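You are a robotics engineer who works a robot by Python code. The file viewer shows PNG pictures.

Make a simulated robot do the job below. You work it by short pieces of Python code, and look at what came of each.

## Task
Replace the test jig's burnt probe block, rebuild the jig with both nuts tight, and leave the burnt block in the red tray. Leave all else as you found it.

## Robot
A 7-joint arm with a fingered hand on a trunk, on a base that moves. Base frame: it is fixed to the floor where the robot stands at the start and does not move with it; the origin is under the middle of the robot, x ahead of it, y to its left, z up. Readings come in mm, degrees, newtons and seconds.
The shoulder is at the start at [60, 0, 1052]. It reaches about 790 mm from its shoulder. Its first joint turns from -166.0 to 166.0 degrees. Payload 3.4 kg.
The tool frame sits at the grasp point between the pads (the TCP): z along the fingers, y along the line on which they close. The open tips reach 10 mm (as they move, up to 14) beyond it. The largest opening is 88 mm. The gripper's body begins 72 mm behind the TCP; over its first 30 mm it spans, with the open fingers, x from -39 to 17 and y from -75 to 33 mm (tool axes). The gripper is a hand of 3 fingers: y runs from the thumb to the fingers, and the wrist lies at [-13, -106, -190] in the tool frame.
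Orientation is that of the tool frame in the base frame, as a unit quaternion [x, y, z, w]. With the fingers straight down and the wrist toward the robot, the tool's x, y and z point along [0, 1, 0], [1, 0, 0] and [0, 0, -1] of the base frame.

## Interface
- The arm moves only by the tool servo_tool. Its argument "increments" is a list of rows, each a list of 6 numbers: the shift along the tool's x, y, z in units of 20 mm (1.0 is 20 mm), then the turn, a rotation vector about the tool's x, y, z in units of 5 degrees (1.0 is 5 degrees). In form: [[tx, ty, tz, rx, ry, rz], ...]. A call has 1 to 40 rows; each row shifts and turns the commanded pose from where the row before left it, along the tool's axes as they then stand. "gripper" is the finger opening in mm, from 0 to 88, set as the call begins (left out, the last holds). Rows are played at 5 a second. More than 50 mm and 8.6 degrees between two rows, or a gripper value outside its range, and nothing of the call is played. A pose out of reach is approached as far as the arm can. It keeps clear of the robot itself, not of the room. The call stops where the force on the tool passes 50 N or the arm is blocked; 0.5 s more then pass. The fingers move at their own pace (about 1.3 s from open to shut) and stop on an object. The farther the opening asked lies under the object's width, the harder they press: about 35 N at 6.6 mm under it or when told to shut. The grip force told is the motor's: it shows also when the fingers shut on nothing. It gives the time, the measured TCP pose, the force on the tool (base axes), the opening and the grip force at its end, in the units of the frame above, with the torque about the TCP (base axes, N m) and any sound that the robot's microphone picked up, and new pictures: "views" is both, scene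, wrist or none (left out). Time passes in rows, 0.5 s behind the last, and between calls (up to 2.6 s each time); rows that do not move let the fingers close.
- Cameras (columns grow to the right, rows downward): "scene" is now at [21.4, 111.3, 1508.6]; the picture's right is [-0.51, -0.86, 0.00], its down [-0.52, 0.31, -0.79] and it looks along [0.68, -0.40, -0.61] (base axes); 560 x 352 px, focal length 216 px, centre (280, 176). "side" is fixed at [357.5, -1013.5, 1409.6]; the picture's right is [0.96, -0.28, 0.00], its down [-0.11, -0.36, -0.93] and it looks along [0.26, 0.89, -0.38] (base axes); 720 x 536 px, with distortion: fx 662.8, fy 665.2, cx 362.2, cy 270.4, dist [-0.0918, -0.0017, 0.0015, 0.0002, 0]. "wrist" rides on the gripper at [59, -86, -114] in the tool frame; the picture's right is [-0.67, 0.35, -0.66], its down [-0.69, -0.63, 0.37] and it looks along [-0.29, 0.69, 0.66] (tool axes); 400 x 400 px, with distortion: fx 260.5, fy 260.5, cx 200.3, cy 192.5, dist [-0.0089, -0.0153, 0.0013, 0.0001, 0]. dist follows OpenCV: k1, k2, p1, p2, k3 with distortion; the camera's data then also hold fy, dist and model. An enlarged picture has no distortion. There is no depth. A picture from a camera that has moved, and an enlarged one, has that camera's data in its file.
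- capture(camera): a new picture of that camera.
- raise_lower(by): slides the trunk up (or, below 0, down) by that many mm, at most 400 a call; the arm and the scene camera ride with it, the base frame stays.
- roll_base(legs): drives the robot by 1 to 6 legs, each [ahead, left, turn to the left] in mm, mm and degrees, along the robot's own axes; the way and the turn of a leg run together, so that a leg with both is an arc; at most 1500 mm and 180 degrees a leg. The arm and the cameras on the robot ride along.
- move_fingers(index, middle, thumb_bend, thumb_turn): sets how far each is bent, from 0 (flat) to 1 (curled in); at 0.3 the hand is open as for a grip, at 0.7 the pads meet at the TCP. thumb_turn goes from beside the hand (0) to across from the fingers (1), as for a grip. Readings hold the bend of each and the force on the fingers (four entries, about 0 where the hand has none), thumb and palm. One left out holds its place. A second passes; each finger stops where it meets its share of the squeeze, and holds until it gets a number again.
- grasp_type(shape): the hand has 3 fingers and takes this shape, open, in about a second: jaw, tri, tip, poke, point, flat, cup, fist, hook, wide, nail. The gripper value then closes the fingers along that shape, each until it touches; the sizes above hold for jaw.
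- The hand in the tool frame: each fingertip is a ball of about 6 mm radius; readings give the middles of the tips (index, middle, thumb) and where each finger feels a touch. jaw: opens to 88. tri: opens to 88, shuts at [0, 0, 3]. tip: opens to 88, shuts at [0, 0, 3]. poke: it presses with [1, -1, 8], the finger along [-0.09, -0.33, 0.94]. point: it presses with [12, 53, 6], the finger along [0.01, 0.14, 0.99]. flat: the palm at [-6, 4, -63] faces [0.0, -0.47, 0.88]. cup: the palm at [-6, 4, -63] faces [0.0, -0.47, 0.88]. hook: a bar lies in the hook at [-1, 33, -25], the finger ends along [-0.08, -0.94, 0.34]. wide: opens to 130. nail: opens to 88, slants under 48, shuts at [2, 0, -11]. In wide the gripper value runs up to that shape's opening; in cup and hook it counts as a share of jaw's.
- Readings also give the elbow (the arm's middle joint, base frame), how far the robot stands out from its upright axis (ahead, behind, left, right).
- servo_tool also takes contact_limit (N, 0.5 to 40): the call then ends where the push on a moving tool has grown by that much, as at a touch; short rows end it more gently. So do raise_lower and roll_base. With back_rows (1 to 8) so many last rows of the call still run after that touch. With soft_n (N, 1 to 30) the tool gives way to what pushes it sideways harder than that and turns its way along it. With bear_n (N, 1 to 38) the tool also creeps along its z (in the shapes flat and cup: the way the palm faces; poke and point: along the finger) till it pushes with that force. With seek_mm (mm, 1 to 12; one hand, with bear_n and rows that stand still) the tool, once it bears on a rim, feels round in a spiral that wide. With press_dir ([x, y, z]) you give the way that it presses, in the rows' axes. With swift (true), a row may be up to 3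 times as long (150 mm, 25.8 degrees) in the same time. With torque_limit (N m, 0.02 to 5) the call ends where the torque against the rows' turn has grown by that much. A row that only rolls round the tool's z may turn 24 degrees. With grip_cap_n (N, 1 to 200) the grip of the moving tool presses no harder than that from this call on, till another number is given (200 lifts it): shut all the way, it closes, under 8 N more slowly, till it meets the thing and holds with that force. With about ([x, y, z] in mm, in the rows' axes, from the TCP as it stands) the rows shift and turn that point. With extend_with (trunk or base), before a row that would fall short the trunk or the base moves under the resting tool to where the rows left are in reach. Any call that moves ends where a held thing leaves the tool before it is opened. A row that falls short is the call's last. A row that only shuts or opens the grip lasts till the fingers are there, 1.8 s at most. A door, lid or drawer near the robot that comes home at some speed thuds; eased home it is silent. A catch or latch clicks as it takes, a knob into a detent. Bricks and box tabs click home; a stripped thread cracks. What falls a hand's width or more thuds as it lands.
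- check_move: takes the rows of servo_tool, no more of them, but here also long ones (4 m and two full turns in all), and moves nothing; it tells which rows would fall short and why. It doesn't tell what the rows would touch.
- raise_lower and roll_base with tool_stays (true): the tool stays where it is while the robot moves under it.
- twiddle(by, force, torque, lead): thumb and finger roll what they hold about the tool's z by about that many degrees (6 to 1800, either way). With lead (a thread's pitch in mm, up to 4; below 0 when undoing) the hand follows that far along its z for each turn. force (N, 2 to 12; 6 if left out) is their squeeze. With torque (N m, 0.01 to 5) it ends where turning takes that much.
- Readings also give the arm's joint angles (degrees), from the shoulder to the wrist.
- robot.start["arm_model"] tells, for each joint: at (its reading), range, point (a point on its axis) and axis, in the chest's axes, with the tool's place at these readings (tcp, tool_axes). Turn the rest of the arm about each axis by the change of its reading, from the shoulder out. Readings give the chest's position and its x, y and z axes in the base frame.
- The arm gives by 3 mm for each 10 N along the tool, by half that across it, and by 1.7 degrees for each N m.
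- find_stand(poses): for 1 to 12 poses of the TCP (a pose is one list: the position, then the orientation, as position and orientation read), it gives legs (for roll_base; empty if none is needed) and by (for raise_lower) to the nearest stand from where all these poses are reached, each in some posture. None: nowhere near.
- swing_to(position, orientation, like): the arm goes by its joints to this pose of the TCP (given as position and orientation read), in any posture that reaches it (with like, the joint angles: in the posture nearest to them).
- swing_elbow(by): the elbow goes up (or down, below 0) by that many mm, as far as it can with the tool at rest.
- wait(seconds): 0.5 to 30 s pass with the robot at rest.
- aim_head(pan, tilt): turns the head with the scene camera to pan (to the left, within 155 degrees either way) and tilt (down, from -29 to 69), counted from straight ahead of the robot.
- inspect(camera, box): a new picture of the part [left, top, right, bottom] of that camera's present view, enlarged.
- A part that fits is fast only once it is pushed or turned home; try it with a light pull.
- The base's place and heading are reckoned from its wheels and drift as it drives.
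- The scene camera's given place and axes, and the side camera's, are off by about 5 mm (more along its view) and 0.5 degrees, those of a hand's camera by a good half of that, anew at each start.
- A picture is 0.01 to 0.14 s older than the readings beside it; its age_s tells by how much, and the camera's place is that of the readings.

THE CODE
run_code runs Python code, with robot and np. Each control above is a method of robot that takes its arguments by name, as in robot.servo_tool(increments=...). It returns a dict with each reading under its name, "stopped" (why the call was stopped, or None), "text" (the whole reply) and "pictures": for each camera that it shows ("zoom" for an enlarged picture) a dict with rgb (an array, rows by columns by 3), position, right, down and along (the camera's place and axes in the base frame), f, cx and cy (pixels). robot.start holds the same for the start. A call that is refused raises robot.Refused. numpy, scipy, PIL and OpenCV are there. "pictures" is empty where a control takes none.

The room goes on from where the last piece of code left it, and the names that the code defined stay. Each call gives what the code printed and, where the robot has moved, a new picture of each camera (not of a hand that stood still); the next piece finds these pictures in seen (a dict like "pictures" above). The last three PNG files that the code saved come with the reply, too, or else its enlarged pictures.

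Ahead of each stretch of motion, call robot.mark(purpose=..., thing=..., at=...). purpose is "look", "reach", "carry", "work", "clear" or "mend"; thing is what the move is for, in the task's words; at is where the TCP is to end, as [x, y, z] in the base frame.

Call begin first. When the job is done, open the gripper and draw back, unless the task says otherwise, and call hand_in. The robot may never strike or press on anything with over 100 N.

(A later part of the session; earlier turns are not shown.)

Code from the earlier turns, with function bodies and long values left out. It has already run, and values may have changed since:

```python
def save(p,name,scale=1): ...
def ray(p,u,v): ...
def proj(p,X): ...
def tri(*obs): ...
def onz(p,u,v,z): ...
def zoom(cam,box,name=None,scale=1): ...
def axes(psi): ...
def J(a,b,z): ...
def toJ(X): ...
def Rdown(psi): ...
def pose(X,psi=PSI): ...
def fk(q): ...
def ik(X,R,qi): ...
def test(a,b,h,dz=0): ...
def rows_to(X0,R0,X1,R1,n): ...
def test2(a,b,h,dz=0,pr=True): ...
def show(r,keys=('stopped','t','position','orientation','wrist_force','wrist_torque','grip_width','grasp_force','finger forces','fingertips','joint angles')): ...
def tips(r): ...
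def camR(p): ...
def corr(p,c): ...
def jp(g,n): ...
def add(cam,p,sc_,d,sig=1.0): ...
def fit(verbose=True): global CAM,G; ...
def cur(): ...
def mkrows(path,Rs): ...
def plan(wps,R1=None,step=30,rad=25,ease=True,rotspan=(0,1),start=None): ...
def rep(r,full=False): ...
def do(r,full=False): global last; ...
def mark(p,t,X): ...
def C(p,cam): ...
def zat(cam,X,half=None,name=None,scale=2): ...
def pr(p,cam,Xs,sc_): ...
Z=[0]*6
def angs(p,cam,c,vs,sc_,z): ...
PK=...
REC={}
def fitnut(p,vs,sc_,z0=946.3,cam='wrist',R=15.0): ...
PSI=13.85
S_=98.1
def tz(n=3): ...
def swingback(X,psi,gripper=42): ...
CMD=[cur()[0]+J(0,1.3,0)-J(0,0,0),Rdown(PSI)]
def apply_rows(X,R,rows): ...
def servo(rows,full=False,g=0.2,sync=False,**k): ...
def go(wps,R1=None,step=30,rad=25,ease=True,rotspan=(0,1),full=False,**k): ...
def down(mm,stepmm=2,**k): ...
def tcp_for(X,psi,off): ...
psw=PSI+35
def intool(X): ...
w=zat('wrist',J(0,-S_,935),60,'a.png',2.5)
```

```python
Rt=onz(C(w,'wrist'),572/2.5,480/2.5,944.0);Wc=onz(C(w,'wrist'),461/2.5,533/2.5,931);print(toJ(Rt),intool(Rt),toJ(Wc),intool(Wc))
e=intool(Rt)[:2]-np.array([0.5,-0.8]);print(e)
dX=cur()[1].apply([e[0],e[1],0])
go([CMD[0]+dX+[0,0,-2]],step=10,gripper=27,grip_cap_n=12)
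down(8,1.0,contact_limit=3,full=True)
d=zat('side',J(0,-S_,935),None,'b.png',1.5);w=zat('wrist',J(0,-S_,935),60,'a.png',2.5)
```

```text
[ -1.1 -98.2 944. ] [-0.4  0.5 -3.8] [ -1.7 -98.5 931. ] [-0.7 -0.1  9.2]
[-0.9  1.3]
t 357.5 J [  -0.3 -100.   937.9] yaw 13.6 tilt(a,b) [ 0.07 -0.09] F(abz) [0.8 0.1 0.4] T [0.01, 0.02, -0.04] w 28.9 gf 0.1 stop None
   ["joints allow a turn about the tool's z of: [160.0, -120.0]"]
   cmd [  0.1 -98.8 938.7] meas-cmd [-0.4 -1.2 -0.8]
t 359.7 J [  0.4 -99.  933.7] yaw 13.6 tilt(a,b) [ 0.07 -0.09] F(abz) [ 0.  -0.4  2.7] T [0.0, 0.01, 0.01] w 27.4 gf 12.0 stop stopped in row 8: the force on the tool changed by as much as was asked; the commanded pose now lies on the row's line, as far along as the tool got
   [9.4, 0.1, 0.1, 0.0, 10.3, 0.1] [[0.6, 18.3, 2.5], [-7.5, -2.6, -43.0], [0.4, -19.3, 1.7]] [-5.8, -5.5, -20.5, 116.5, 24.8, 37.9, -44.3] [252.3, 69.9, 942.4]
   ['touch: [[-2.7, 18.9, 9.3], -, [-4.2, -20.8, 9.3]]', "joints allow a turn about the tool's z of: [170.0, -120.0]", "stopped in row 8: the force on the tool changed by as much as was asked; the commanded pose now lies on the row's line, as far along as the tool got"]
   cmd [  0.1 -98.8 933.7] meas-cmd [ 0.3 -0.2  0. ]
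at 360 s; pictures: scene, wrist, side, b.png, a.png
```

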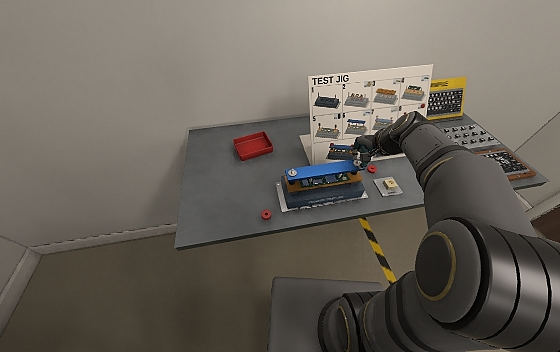

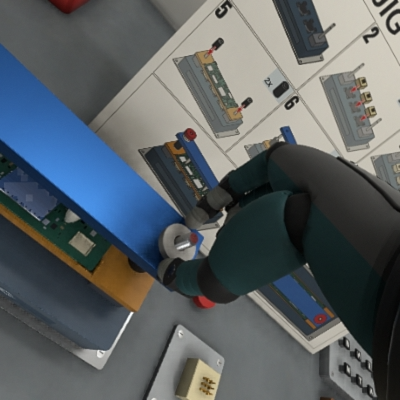

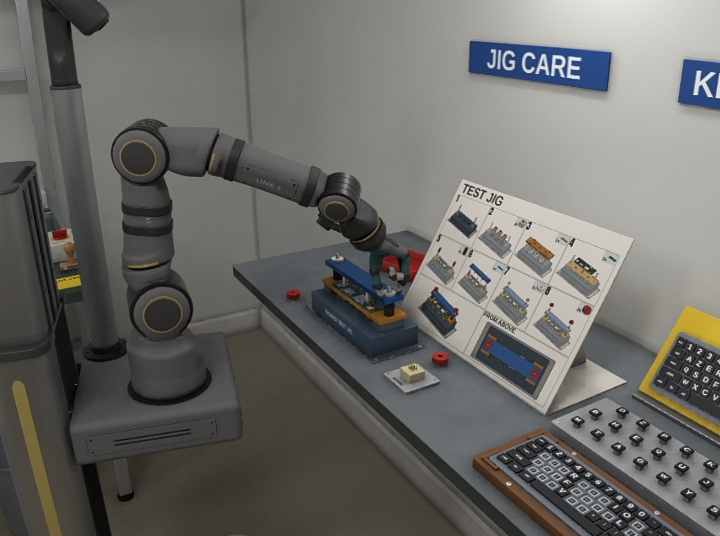

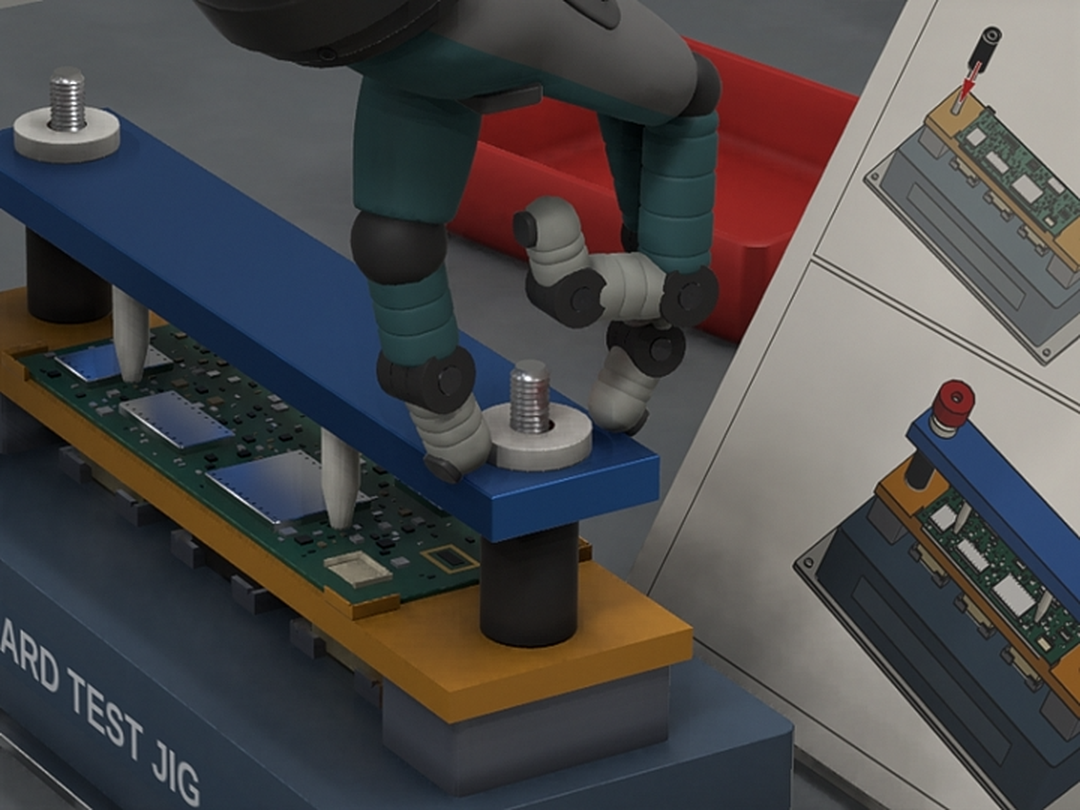

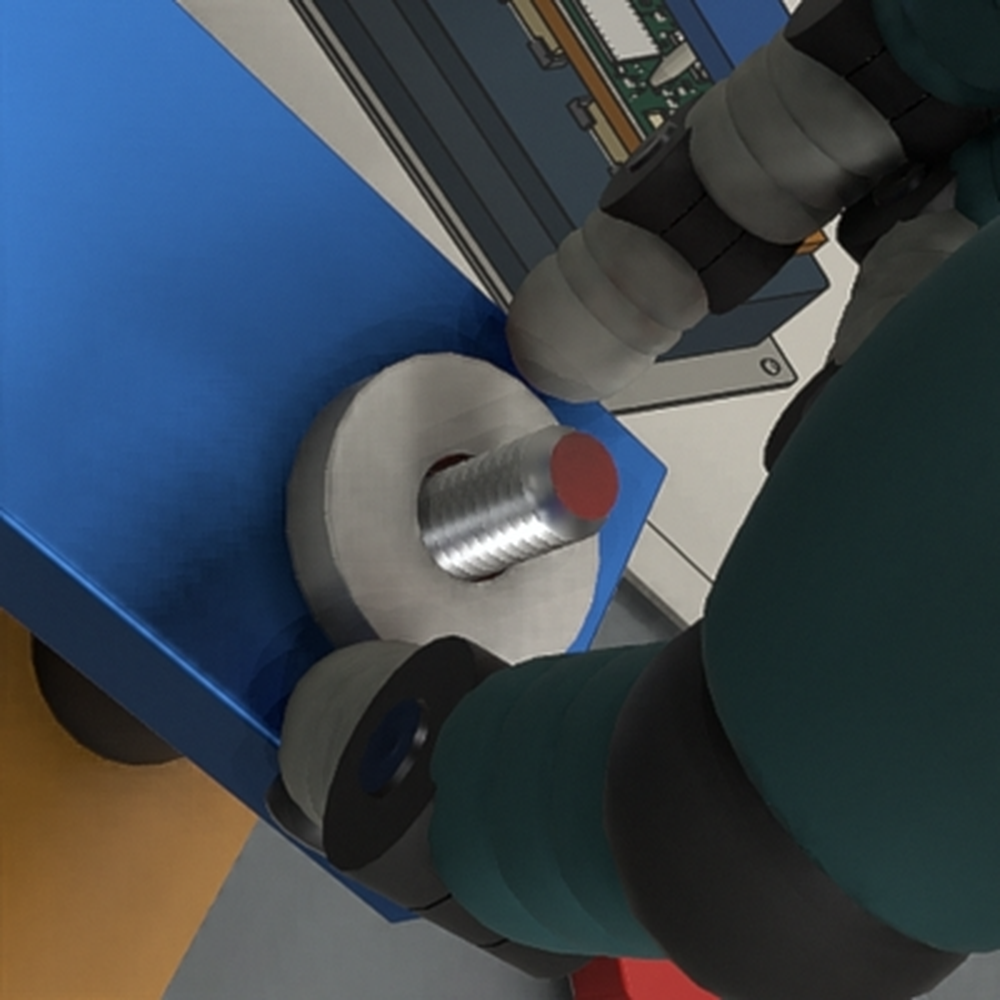

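```python
mark('clear','right washer',J(0,-S_+10,962))
servo([Z,Z],gripper=48)
go([J(0,-S_,962),J(0,-40,962)],step=25,rad=15)
mark('reach','blue bar',J(0,1,924))
do(robot.grasp_type(shape='jaw'),True)
go([J(0.5,1,960),J(0.5,1,942)],step=20,rad=15,gripper=56,grip_cap_n=20,full=True)
d=zat('side',J(0,0,925),None,'b.png',1.5);w=zoom('wrist',[0,0,400,400],'a.png',2.5);s=zat('scene',J(0,0,910),None,'c.png',2)
```

```text
t 360.8 J [  0.6 -98.5 933.2] yaw 13.6 tilt(a,b) [ 0.07 -0.09] F(abz) [-0.1 -0.3 -0.2] T [0.02, 0.02, -0.02] w 47.9 gf 0.1 stop None
   ['mean force: [-0.2, -0.72, 0.7]', "joints allow a turn about the tool's z of: [170.0, -120.0]"]
   cmd [  0.1 -98.8 933.7] meas-cmd [ 0.5  0.3 -0.5]
t 362.3 J [  1.6 -39.  962.5] yaw 13.6 tilt(a,b) [ 0.23 -0.11] F(abz) [-1.4  0.1  0.1] T [0.01, 0.04, -0.02] w 47.9 gf 0.0 stop None
   ["joints allow a turn about the tool's z of: [150.0, -120.0]"]
   cmd [  0.3 -39.8 962.1] meas-cmd [1.3 0.8 0.4]
t 363.2 J [  1.6 -39.1 962.5] yaw 13.6 tilt(a,b) [ 0.23 -0.11] F(abz) [ 0.3  0.1 -0.5] T [0.01, 0.0, 0.02] w 83.6 gf 0.0 stop None
   [0.1, 0.0, 0.0, 0.0, 0.1, 0.0] [[4.7, 49.0, 2.3], [-9.1, 43.1, 3.2], [0.6, -49.8, 1.2]] [-7.3, -12.2, -11.3, 117.8, 13.4, 39.3, -25.9] [252.4, 70.1, 942.5]
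t 364.8 J [  0.1   0.7 941.1] yaw 13.6 tilt(a,b) [ 0.23 -0.11] F(abz) [ 0.7 -0.3  0.3] T [-0.03, -0.01, 0.0] w 59.4 gf 0.0 stop None
   [0.0, 0.0, 0.1, 0.0, 0.0, 0.0] [[5.5, 34.0, 4.6], [-8.9, 33.5, 2.6], [-0.2, -33.5, 2.4]] [-8.1, -13.5, -5.0, 123.1, 9.5, 34.1, -16.9] [252.4, 70.1, 942.5]
   ["joints allow a turn about the tool's z of: [150.0, -140.0]"]
   cmd [  0.4   0.9 941.8] meas-cmd [-0.3 -0.2 -0.7]
at 365 s; pictures: scene, wrist, side, b.png, a.png, c.png
```

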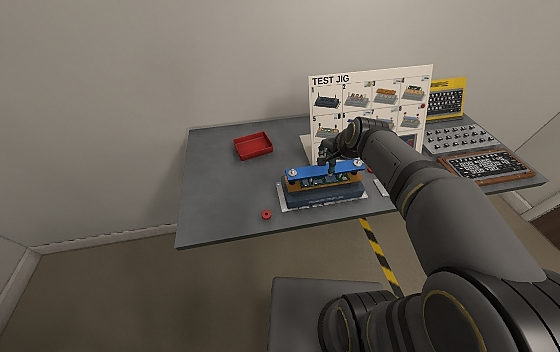

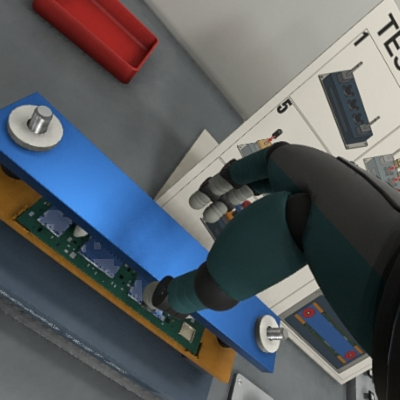

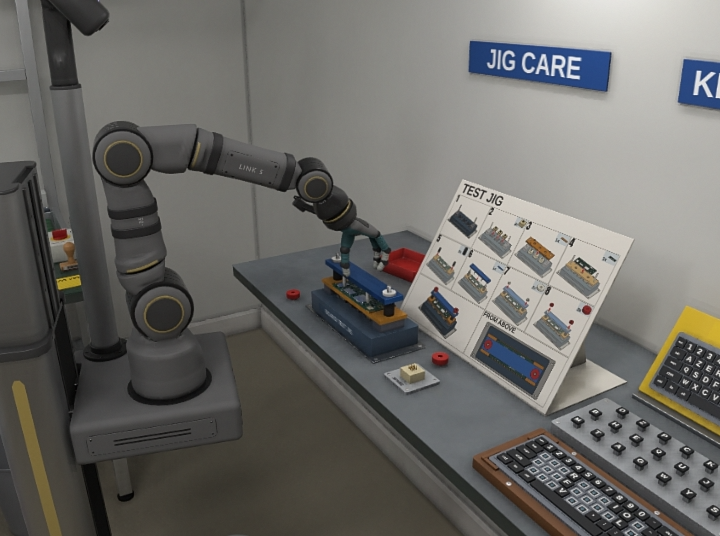

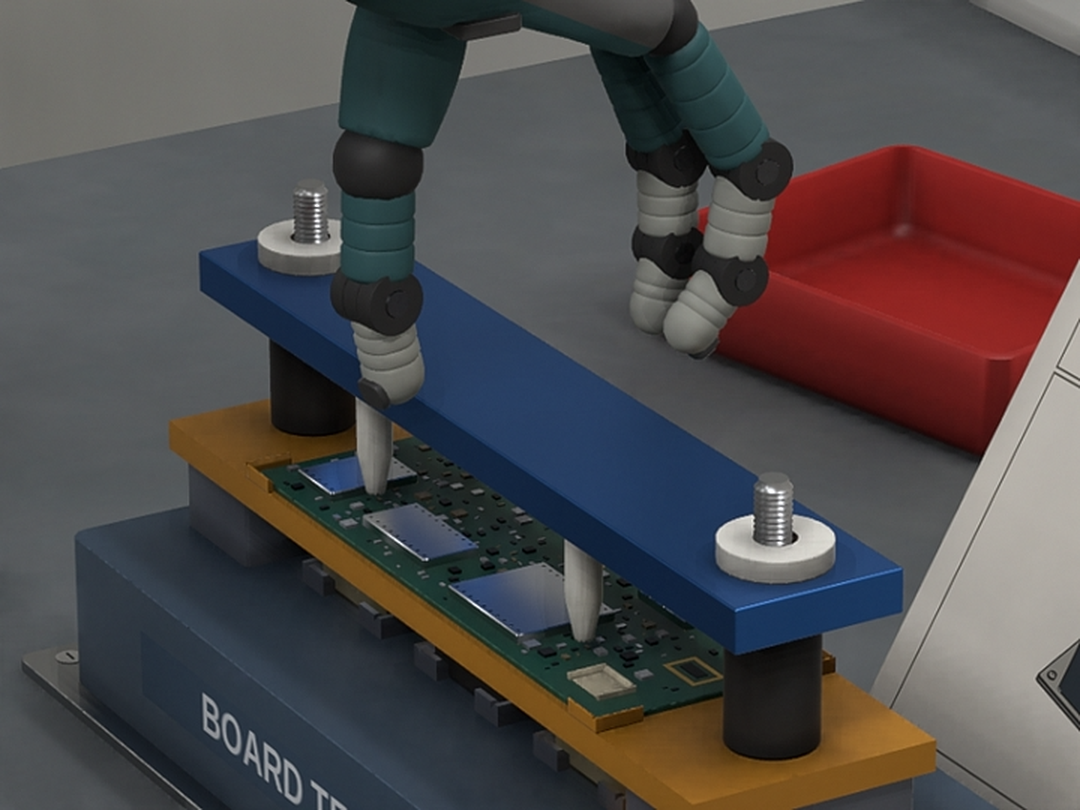

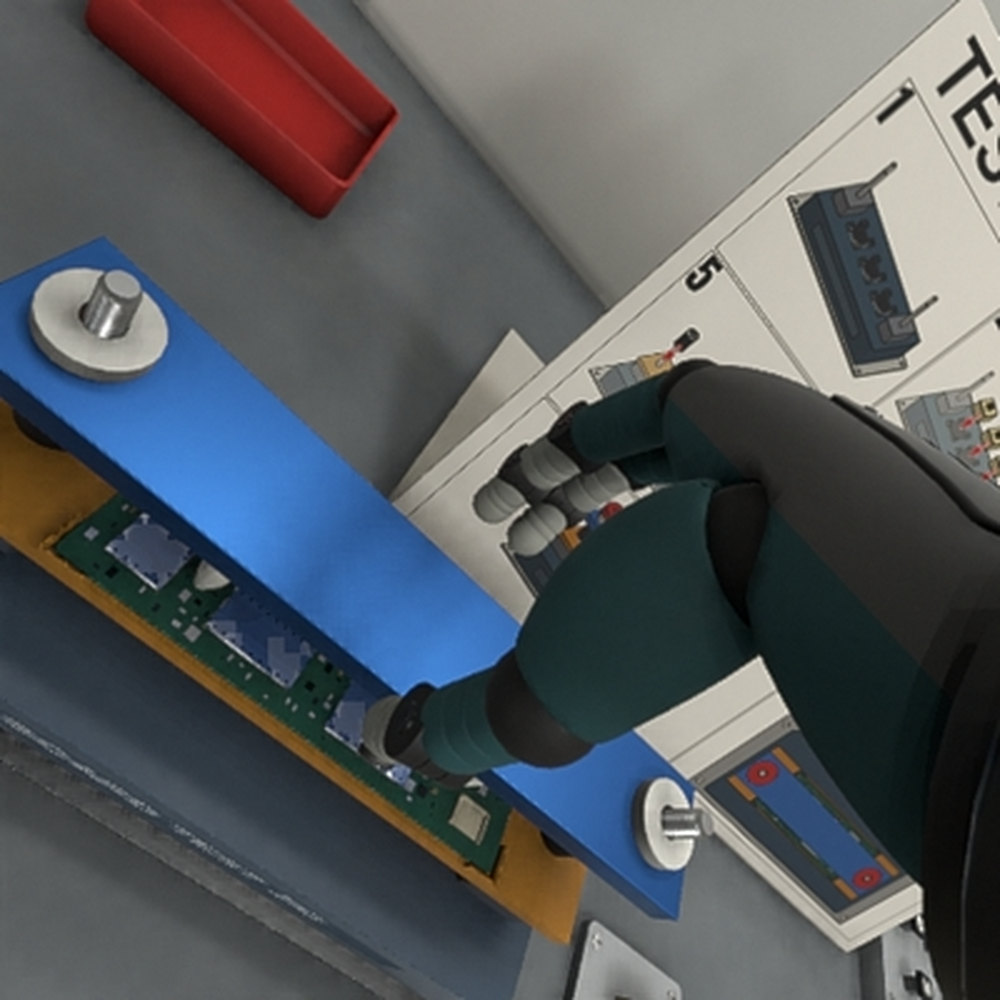

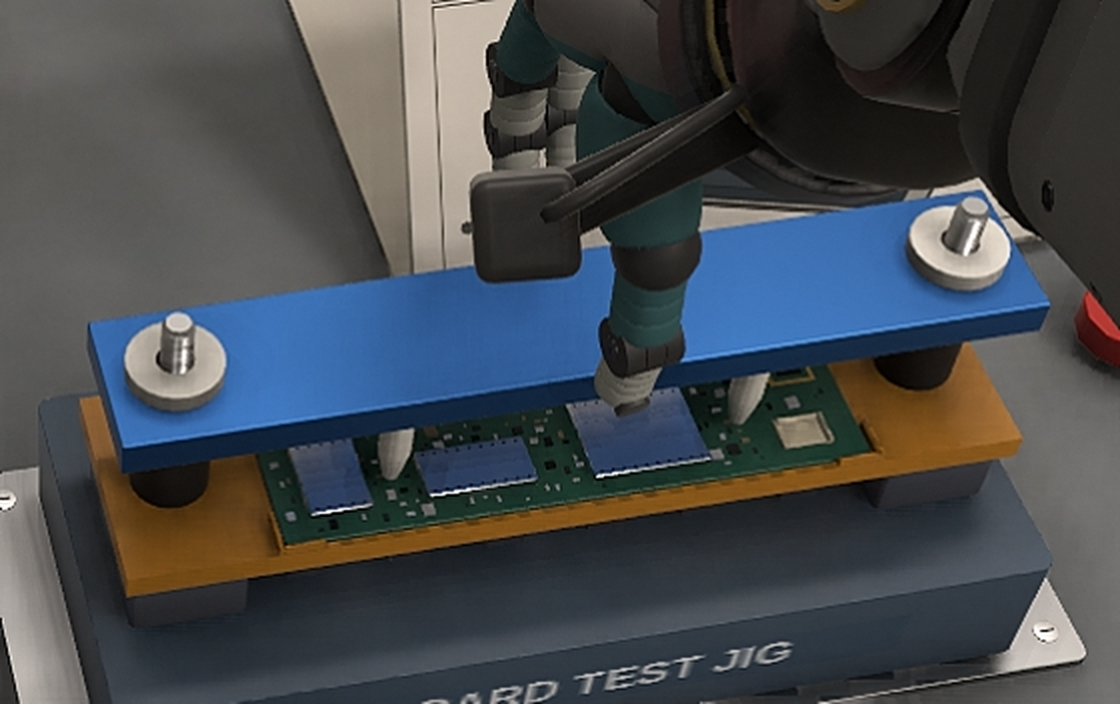

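```python
print(toJ(onz(C(w,'wrist'),123/2.5,286/2.5,944)),toJ(onz(C(w,'wrist'),709/2.5,823/2.5,944)))
go([J(0.4,1,924.3)],step=12,contact_limit=6)
servo([Z]*5,gripper=0,grip_cap_n=20,full=True)
REC['bar_grip']=(cur(),[CMD[0].copy(),CMD[1]])
def ends(z,names=('a.png','c.png'),dX=np.zeros(3),half=34):
    return [zat('wrist',J(0,sg*S_,z)+dX,half,n,2) for sg,n in zip((1,-1),names)]
wl,wr=ends(935);wl0,wr0=wl,wr
d=zat('side',J(0,0,925),None,'b.png',1.5)
```

```text
[ -0.3  99.4 944. ] [ -0.6 -97.2 944. ]
t 366.2 J [  2.2   0.6 925.1] yaw 13.8 tilt(a,b) [-0.09 -0.07] F(abz) [ 0.5  0.1 -0.1] T [-0.01, 0.01, 0.03] w 59.8 gf 0.1 stop None
   ["joints allow a turn about the tool's z of: [170.0, -150.0]"]
   cmd [  0.8   0.9 924.5] meas-cmd [ 1.4 -0.3  0.6]
t 368.6 J [  2.5   0.5 925.1] yaw 13.7 tilt(a,b) [-0.09 -0.07] F(abz) [ 2.  -1.  -0.7] T [0.03, 0.0, -0.03] w 31.1 gf 20.2 stop None
   [14.3, 5.0, 0.1, 0.1, 18.0, 0.0] [[5.9, 19.8, 3.7], [-9.4, 21.3, 2.9], [0.3, -25.3, 3.1]] [-8.6, -12.2, -5.6, 124.9, 10.6, 31.4, -18.5] [252.6, 70.1, 942.5]
   ['mean force: [0.59, 0.21, 0.08]', 'touch: [[5.1, 16.8, 3.5], [-9.3, 17.0, 2.6], [-0.1, -22.8, 3.5]]', "joints allow a turn about the tool's z of: [170.0, -150.0]"]
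   cmd [  0.8   0.9 924.5] meas-cmd [ 1.7 -0.4  0.6]
at 369 s; pictures: scene, wrist, side, a.png, c.png, b.png
```

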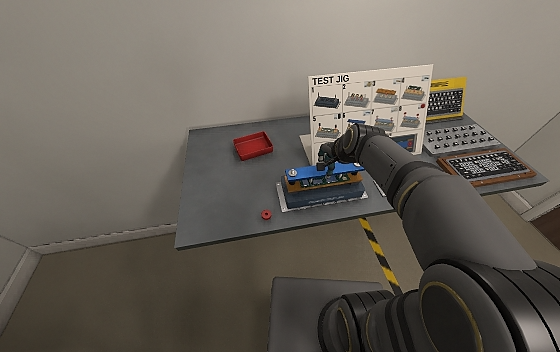

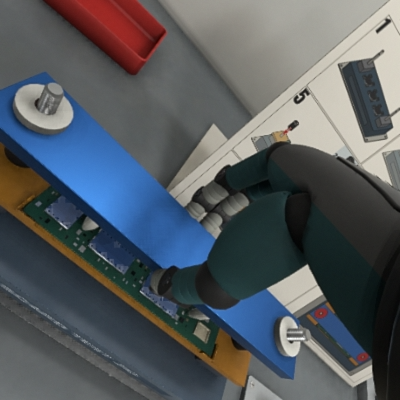

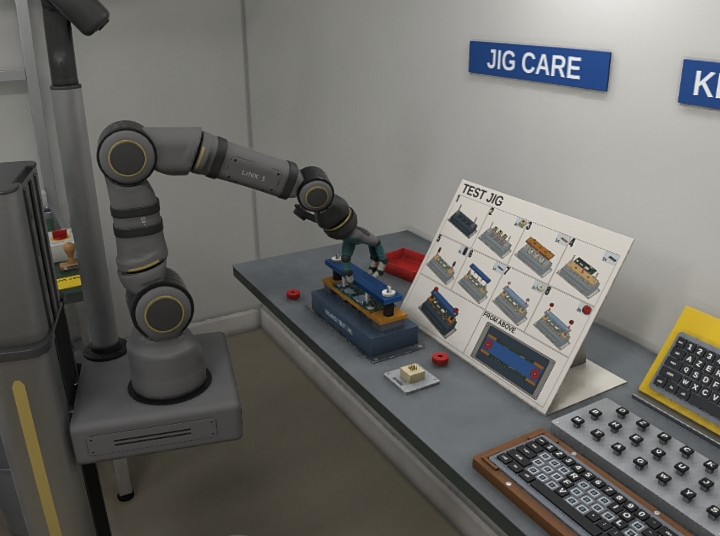

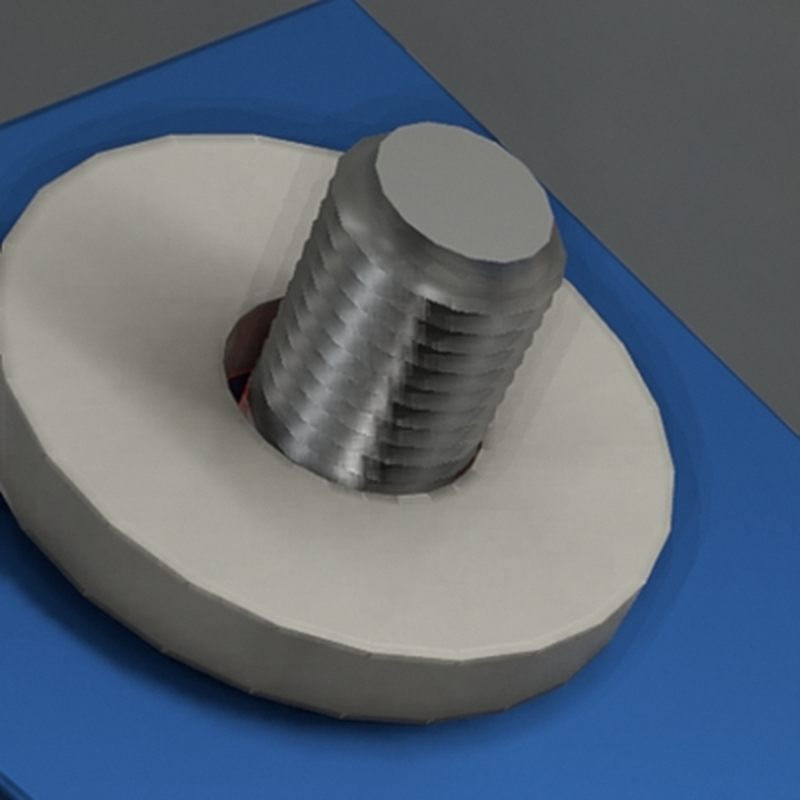

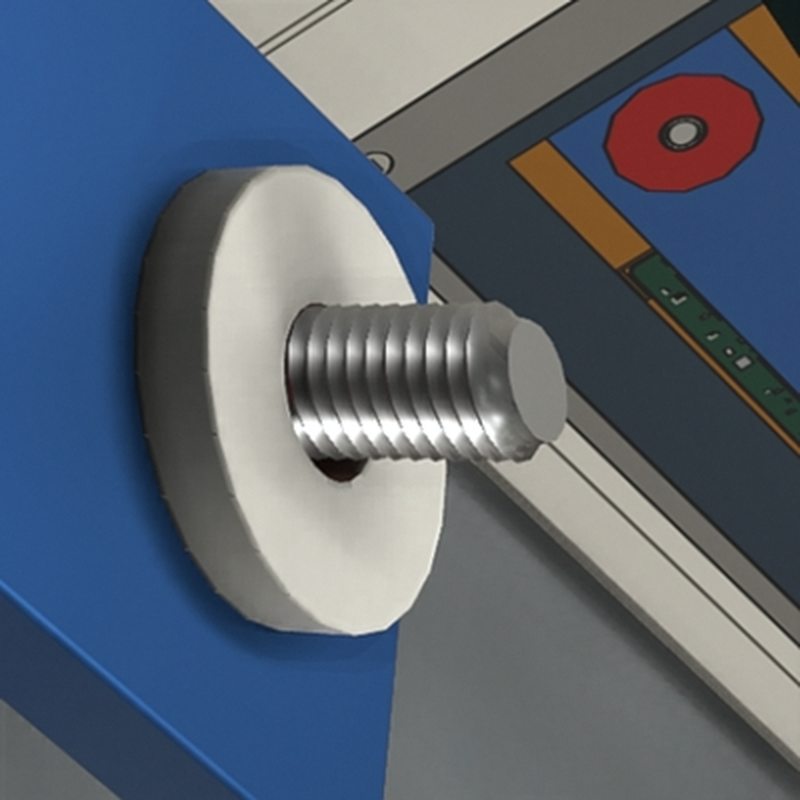

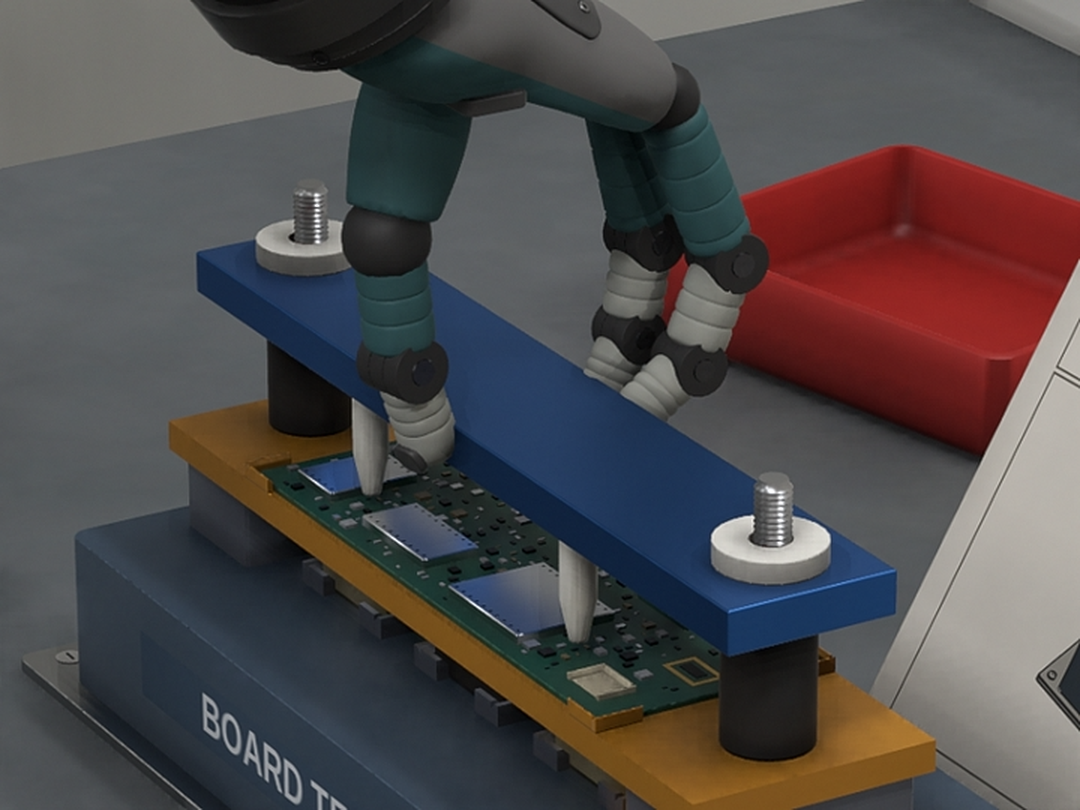

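```python
mark('carry','blue bar',J(*PK['bar'],857))
down(-36,2.5,contact_limit=9,full=True)
wl,wr=ends(935+30,half=45)
d=zat('side',J(0,0,945),None,'b.png',1.5)
```

```text
t 372.0 J [  1.    1.8 960.9] yaw 13.8 tilt(a,b) [-0.09 -0.07] F(abz) [-0.   0.7 -2.4] T [0.01, 0.0, 0.0] w 29.8 gf 19.8 stop None
   [14.0, 5.8, 0.0, 0.0, 19.9, 0.1] [[5.9, 19.8, 3.7], [-9.4, 21.3, 2.9], [0.3, -25.3, 3.1]] [-7.9, -14.0, -4.7, 119.9, 8.7, 38.2, -16.2] [252.5, 70.1, 942.5]
   ['touch: [[5.7, 16.6, 3.7], [-8.9, 16.9, 2.8], [0.6, -23.0, 4.0]]', "joints allow a turn about the tool's z of: [140.0, -130.0]"]
   cmd [  0.8   0.9 960.5] meas-cmd [0.2 0.9 0.4]
at 372 s; pictures: scene, wrist, side, a.png, c.png, b.png
```

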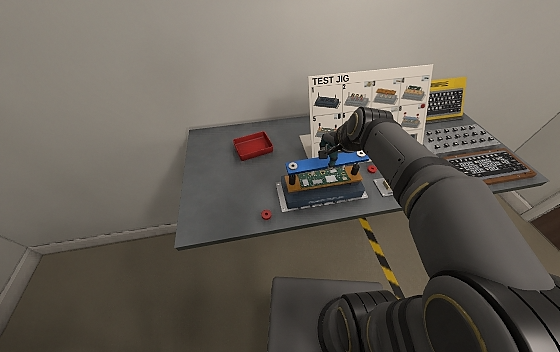

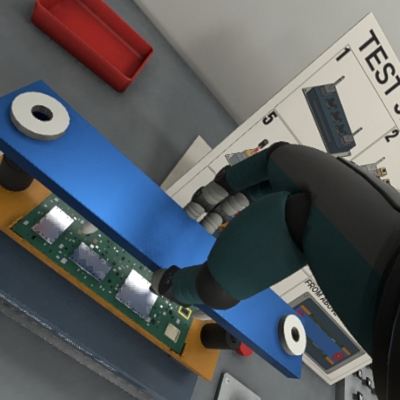

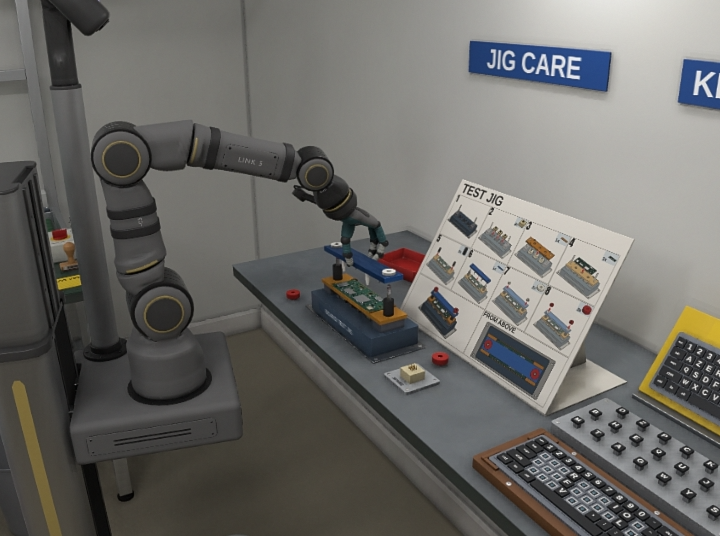

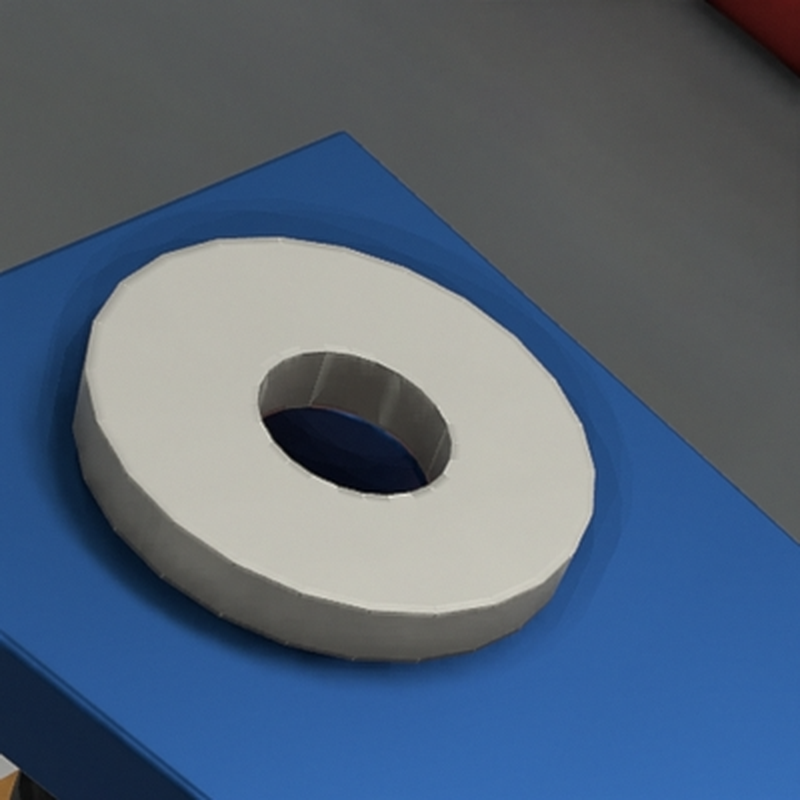

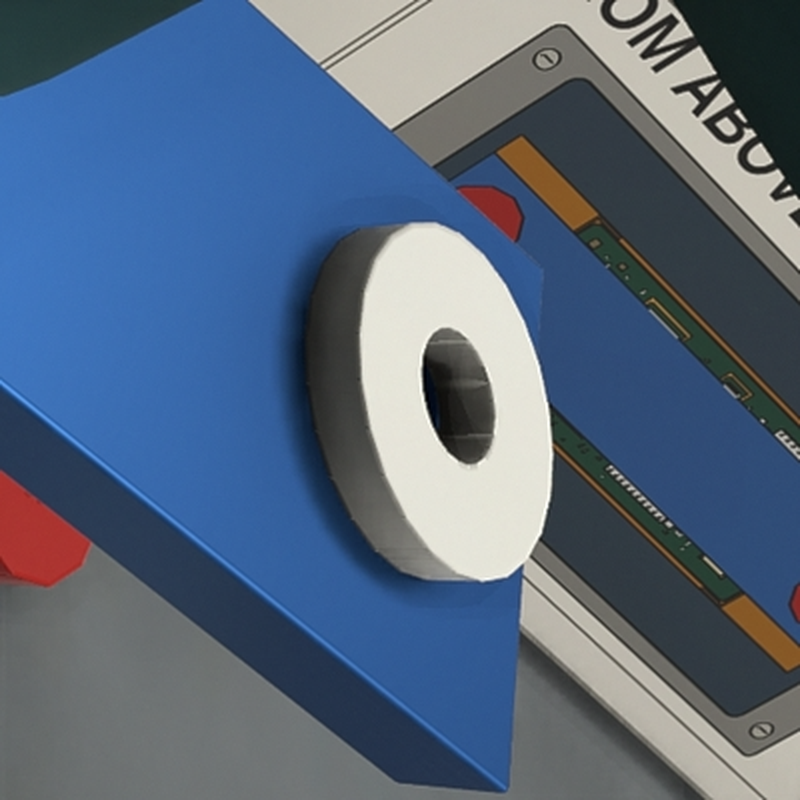

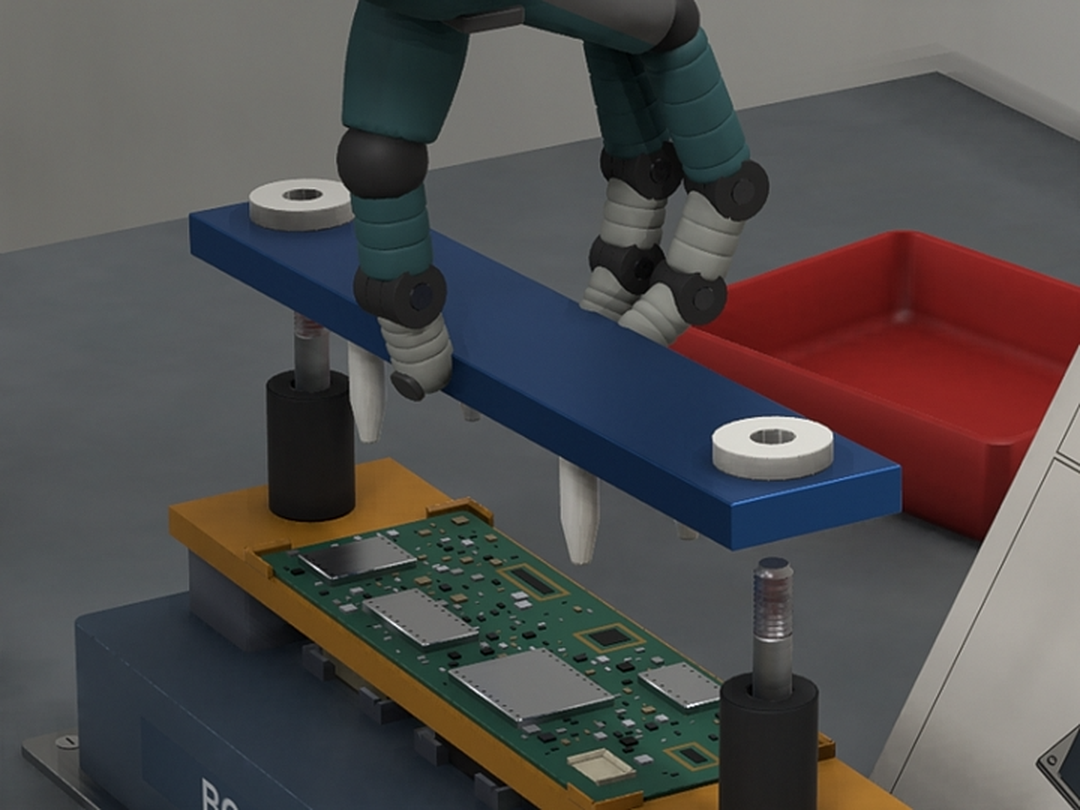

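```python
PK.update(bar=(102,285),plate=(10,285))
mark('carry','blue bar',J(*PK['bar'],857))
rows=plan([J(0.8,0.9,1003),J(*PK['bar'],1003),J(*PK['bar'],868)],step=28,rad=45,start=tuple(CMD))
print(len(rows),robot.check_move(increments=rows)['text'])
servo(rows,full=True)
down(16,1.2,contact_limit=2.5,full=True)
d=zat('side',cur()[0],None,'b.png',1.5)
dB=J(*PK['bar'],0)-J(0,0,0)
wl,wr=ends(862,dX=dB,half=45)
```

```text
25 every row is in reach
fingertips at the last pose, as now bent (base frame): [[738.0, 427.0, 863.0], [743.0, 414.0, 864.0], [695.0, 412.0, 864.0]]
t 377.4 J [100.1 283.7 866.8] yaw 13.8 tilt(a,b) [-0.18 -0.14] F(abz) [-0.  -0.5 -3. ] T [0.0, -0.01, 0.01] w 29.8 gf 20.4 stop None
   [14.4, 5.4, 0.0, 0.0, 19.6, 0.1] [[5.9, 19.8, 3.7], [-9.4, 21.3, 2.9], [1.3, -25.9, 2.5]] [-32.3, 26.1, 16.5, 90.8, -42.9, 38.8, 59.4] [253.7, 71.8, 941.4]
   ['touch: [[4.6, 16.9, 3.9], [-9.0, 17.1, 3.2], [0.7, -22.9, 3.4]]', "joints allow a turn about the tool's z of: [70.0, -110.0]"]
   cmd [102. 285. 868.] meas-cmd [-1.9 -1.3 -1.2]
t 380.5 J [101.6 283.6 854.5] yaw 13.8 tilt(a,b) [-0.09 -0.07] F(abz) [-0.   0.3 -0.5] T [0.01, -0.03, 0.0] w 29.7 gf 20.3 stop stopped in row 13: the force on the tool changed by as much as was asked; the commanded pose now lies on the row's line, as far along as the tool got
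   [14.9, 5.4, 0.0, 0.0, 19.8, 0.0] [[5.9, 19.8, 3.7], [-9.4, 21.3, 2.9], [1.3, -25.9, 2.5]] [-33.0, 27.1, 15.7, 91.5, -44.2, 37.3, 61.0] [253.7, 71.7, 941.4]
   ['touch: [[5.0, 17.4, 4.0], [-8.9, 16.6, 3.5], [0.4, -22.8, 3.8]]', "joints allow a turn about the tool's z of: [80.0, -120.0]", "stopped in row 13: the force on the tool changed by as much as was asked; the commanded pose now lies on the row's line, as far along as the tool got"]
   cmd [102.  285.  854.5] meas-cmd [-0.4 -1.4  0. ]
at 380 s; pictures: scene, wrist, side, b.png, a.png, c.png
```

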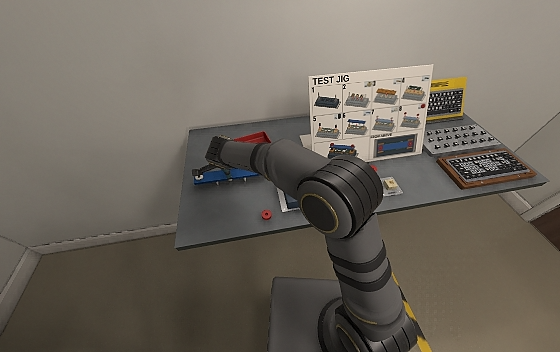

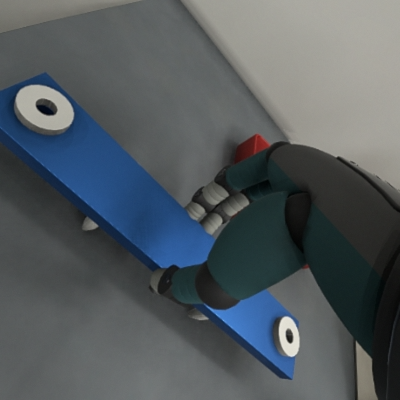

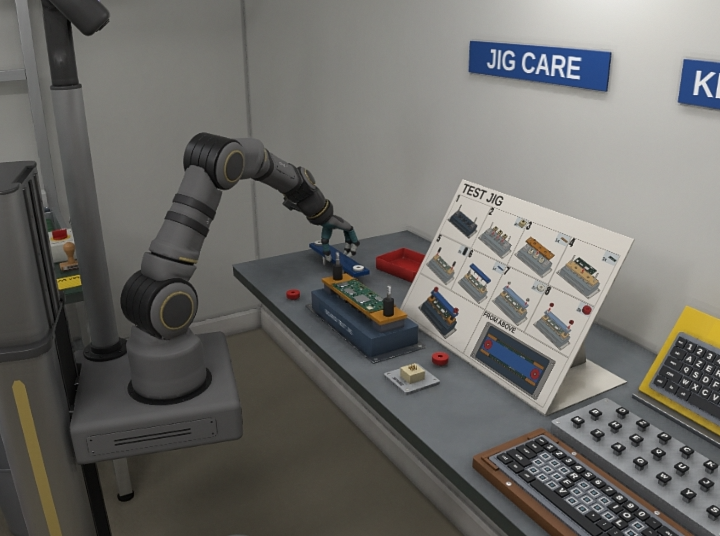

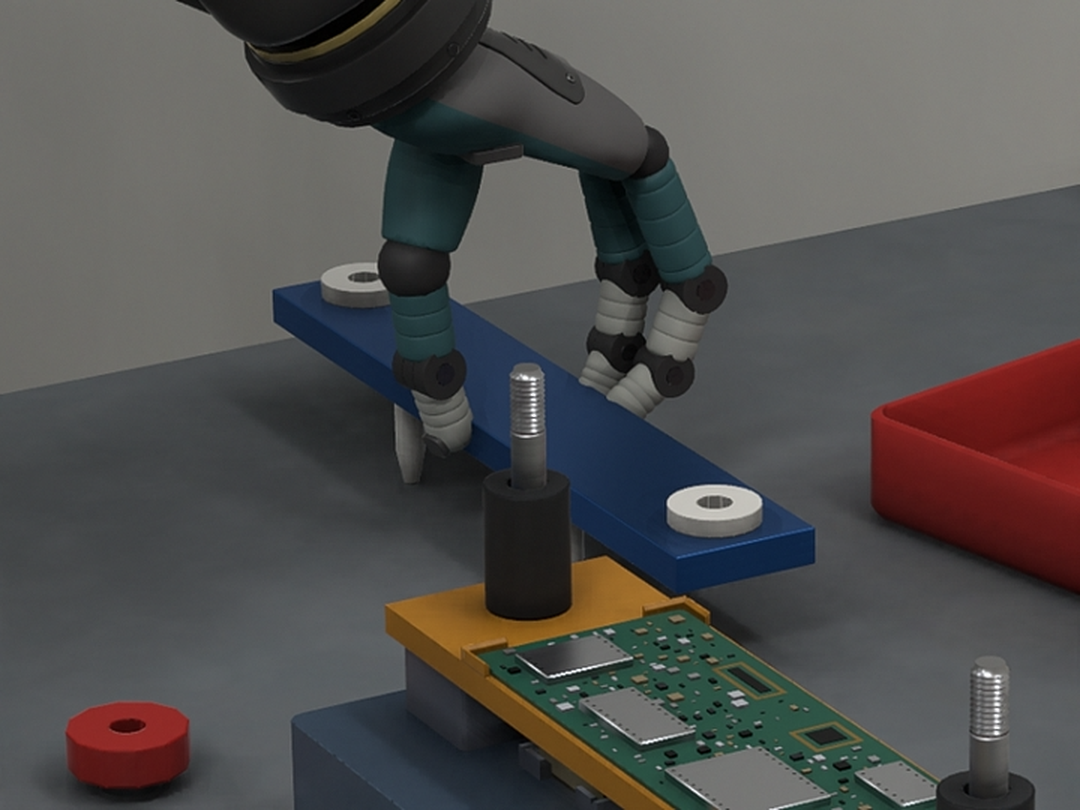

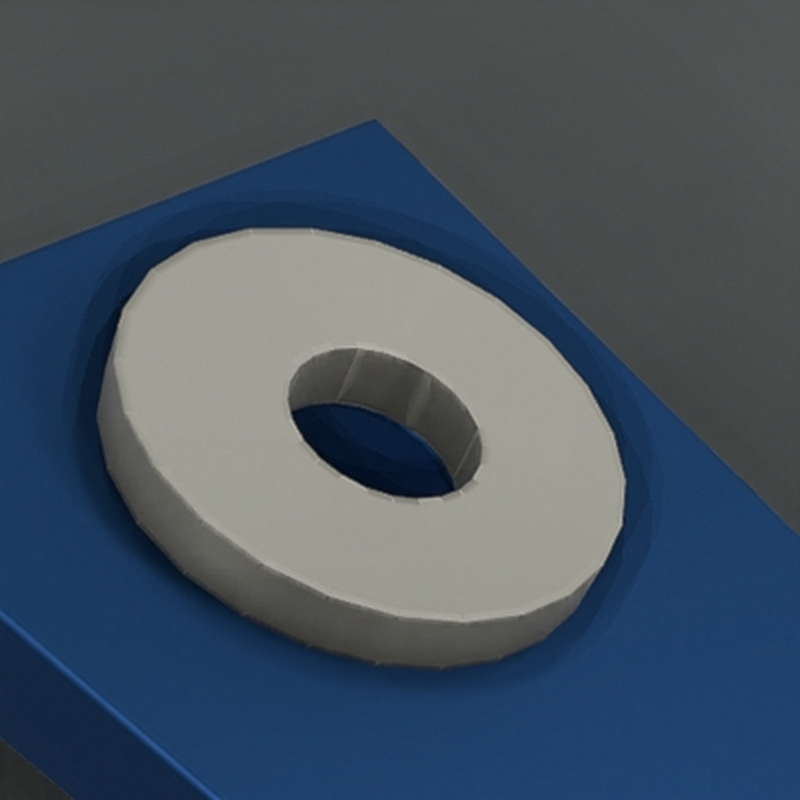

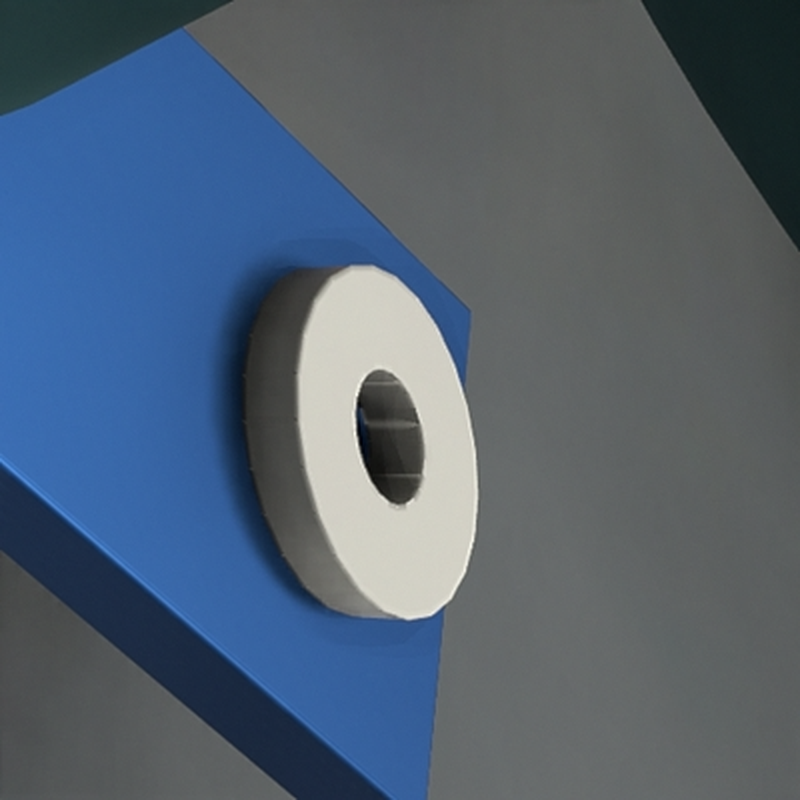

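```python
REC['bar_put']=(cur(),[CMD[0].copy(),CMD[1]])
mark('clear','blue bar',J(100,280,900))
servo([Z,Z,Z],gripper=54)
wl,wr=ends(862,dX=dB,half=45);wbarL,wbarR=wl,wr
mark('reach','left spacer',J(0,S_+1.5,909))
go([J(102,285,905),J(40,170,975),J(0,S_+2,975),J(0,S_+2,930)],rad=30,step=35,full=True)
d=zat('side',J(0,S_,925),None,'b.png',1.5);w=zat('wrist',J(0,S_,920),60,'a.png',2.5)
```

```text
t 382.0 J [102.  283.6 854.4] yaw 13.8 tilt(a,b) [-0.09 -0.07] F(abz) [ 0.1 -0.  -0.4] T [-0.01, 0.0, 0.01] w 54.9 gf 0.1 stop None
   ['mean force: [0.09, -0.03, -0.35]', "joints allow a turn about the tool's z of: [80.0, -120.0]"]
   cmd [102.  285.  854.5] meas-cmd [ 0.  -1.4 -0.1]
t 385.3 J [ -0.1  99.5 932.2] yaw 13.8 tilt(a,b) [-0.09 -0.07] F(abz) [-0.8 -0.6  0.6] T [0.01, 0.01, -0.05] w 54.9 gf 0.0 stop None
   [0.0, 0.1, 0.0, 0.0, 0.0, 0.1] [[4.5, 33.0, 4.6], [-8.8, 32.6, 3.8], [0.5, -33.4, 3.0]] [-13.7, -13.2, 8.3, 124.5, -5.9, 32.2, 12.2] [253.3, 71.3, 941.4]
   ["joints allow a turn about the tool's z of: [140.0, -160.0]"]
   cmd [ -0.  100.  930.4] meas-cmd [-0.1 -0.5  1.8]
at 385 s; pictures: scene, wrist, side, c.png, b.png, a.png
```

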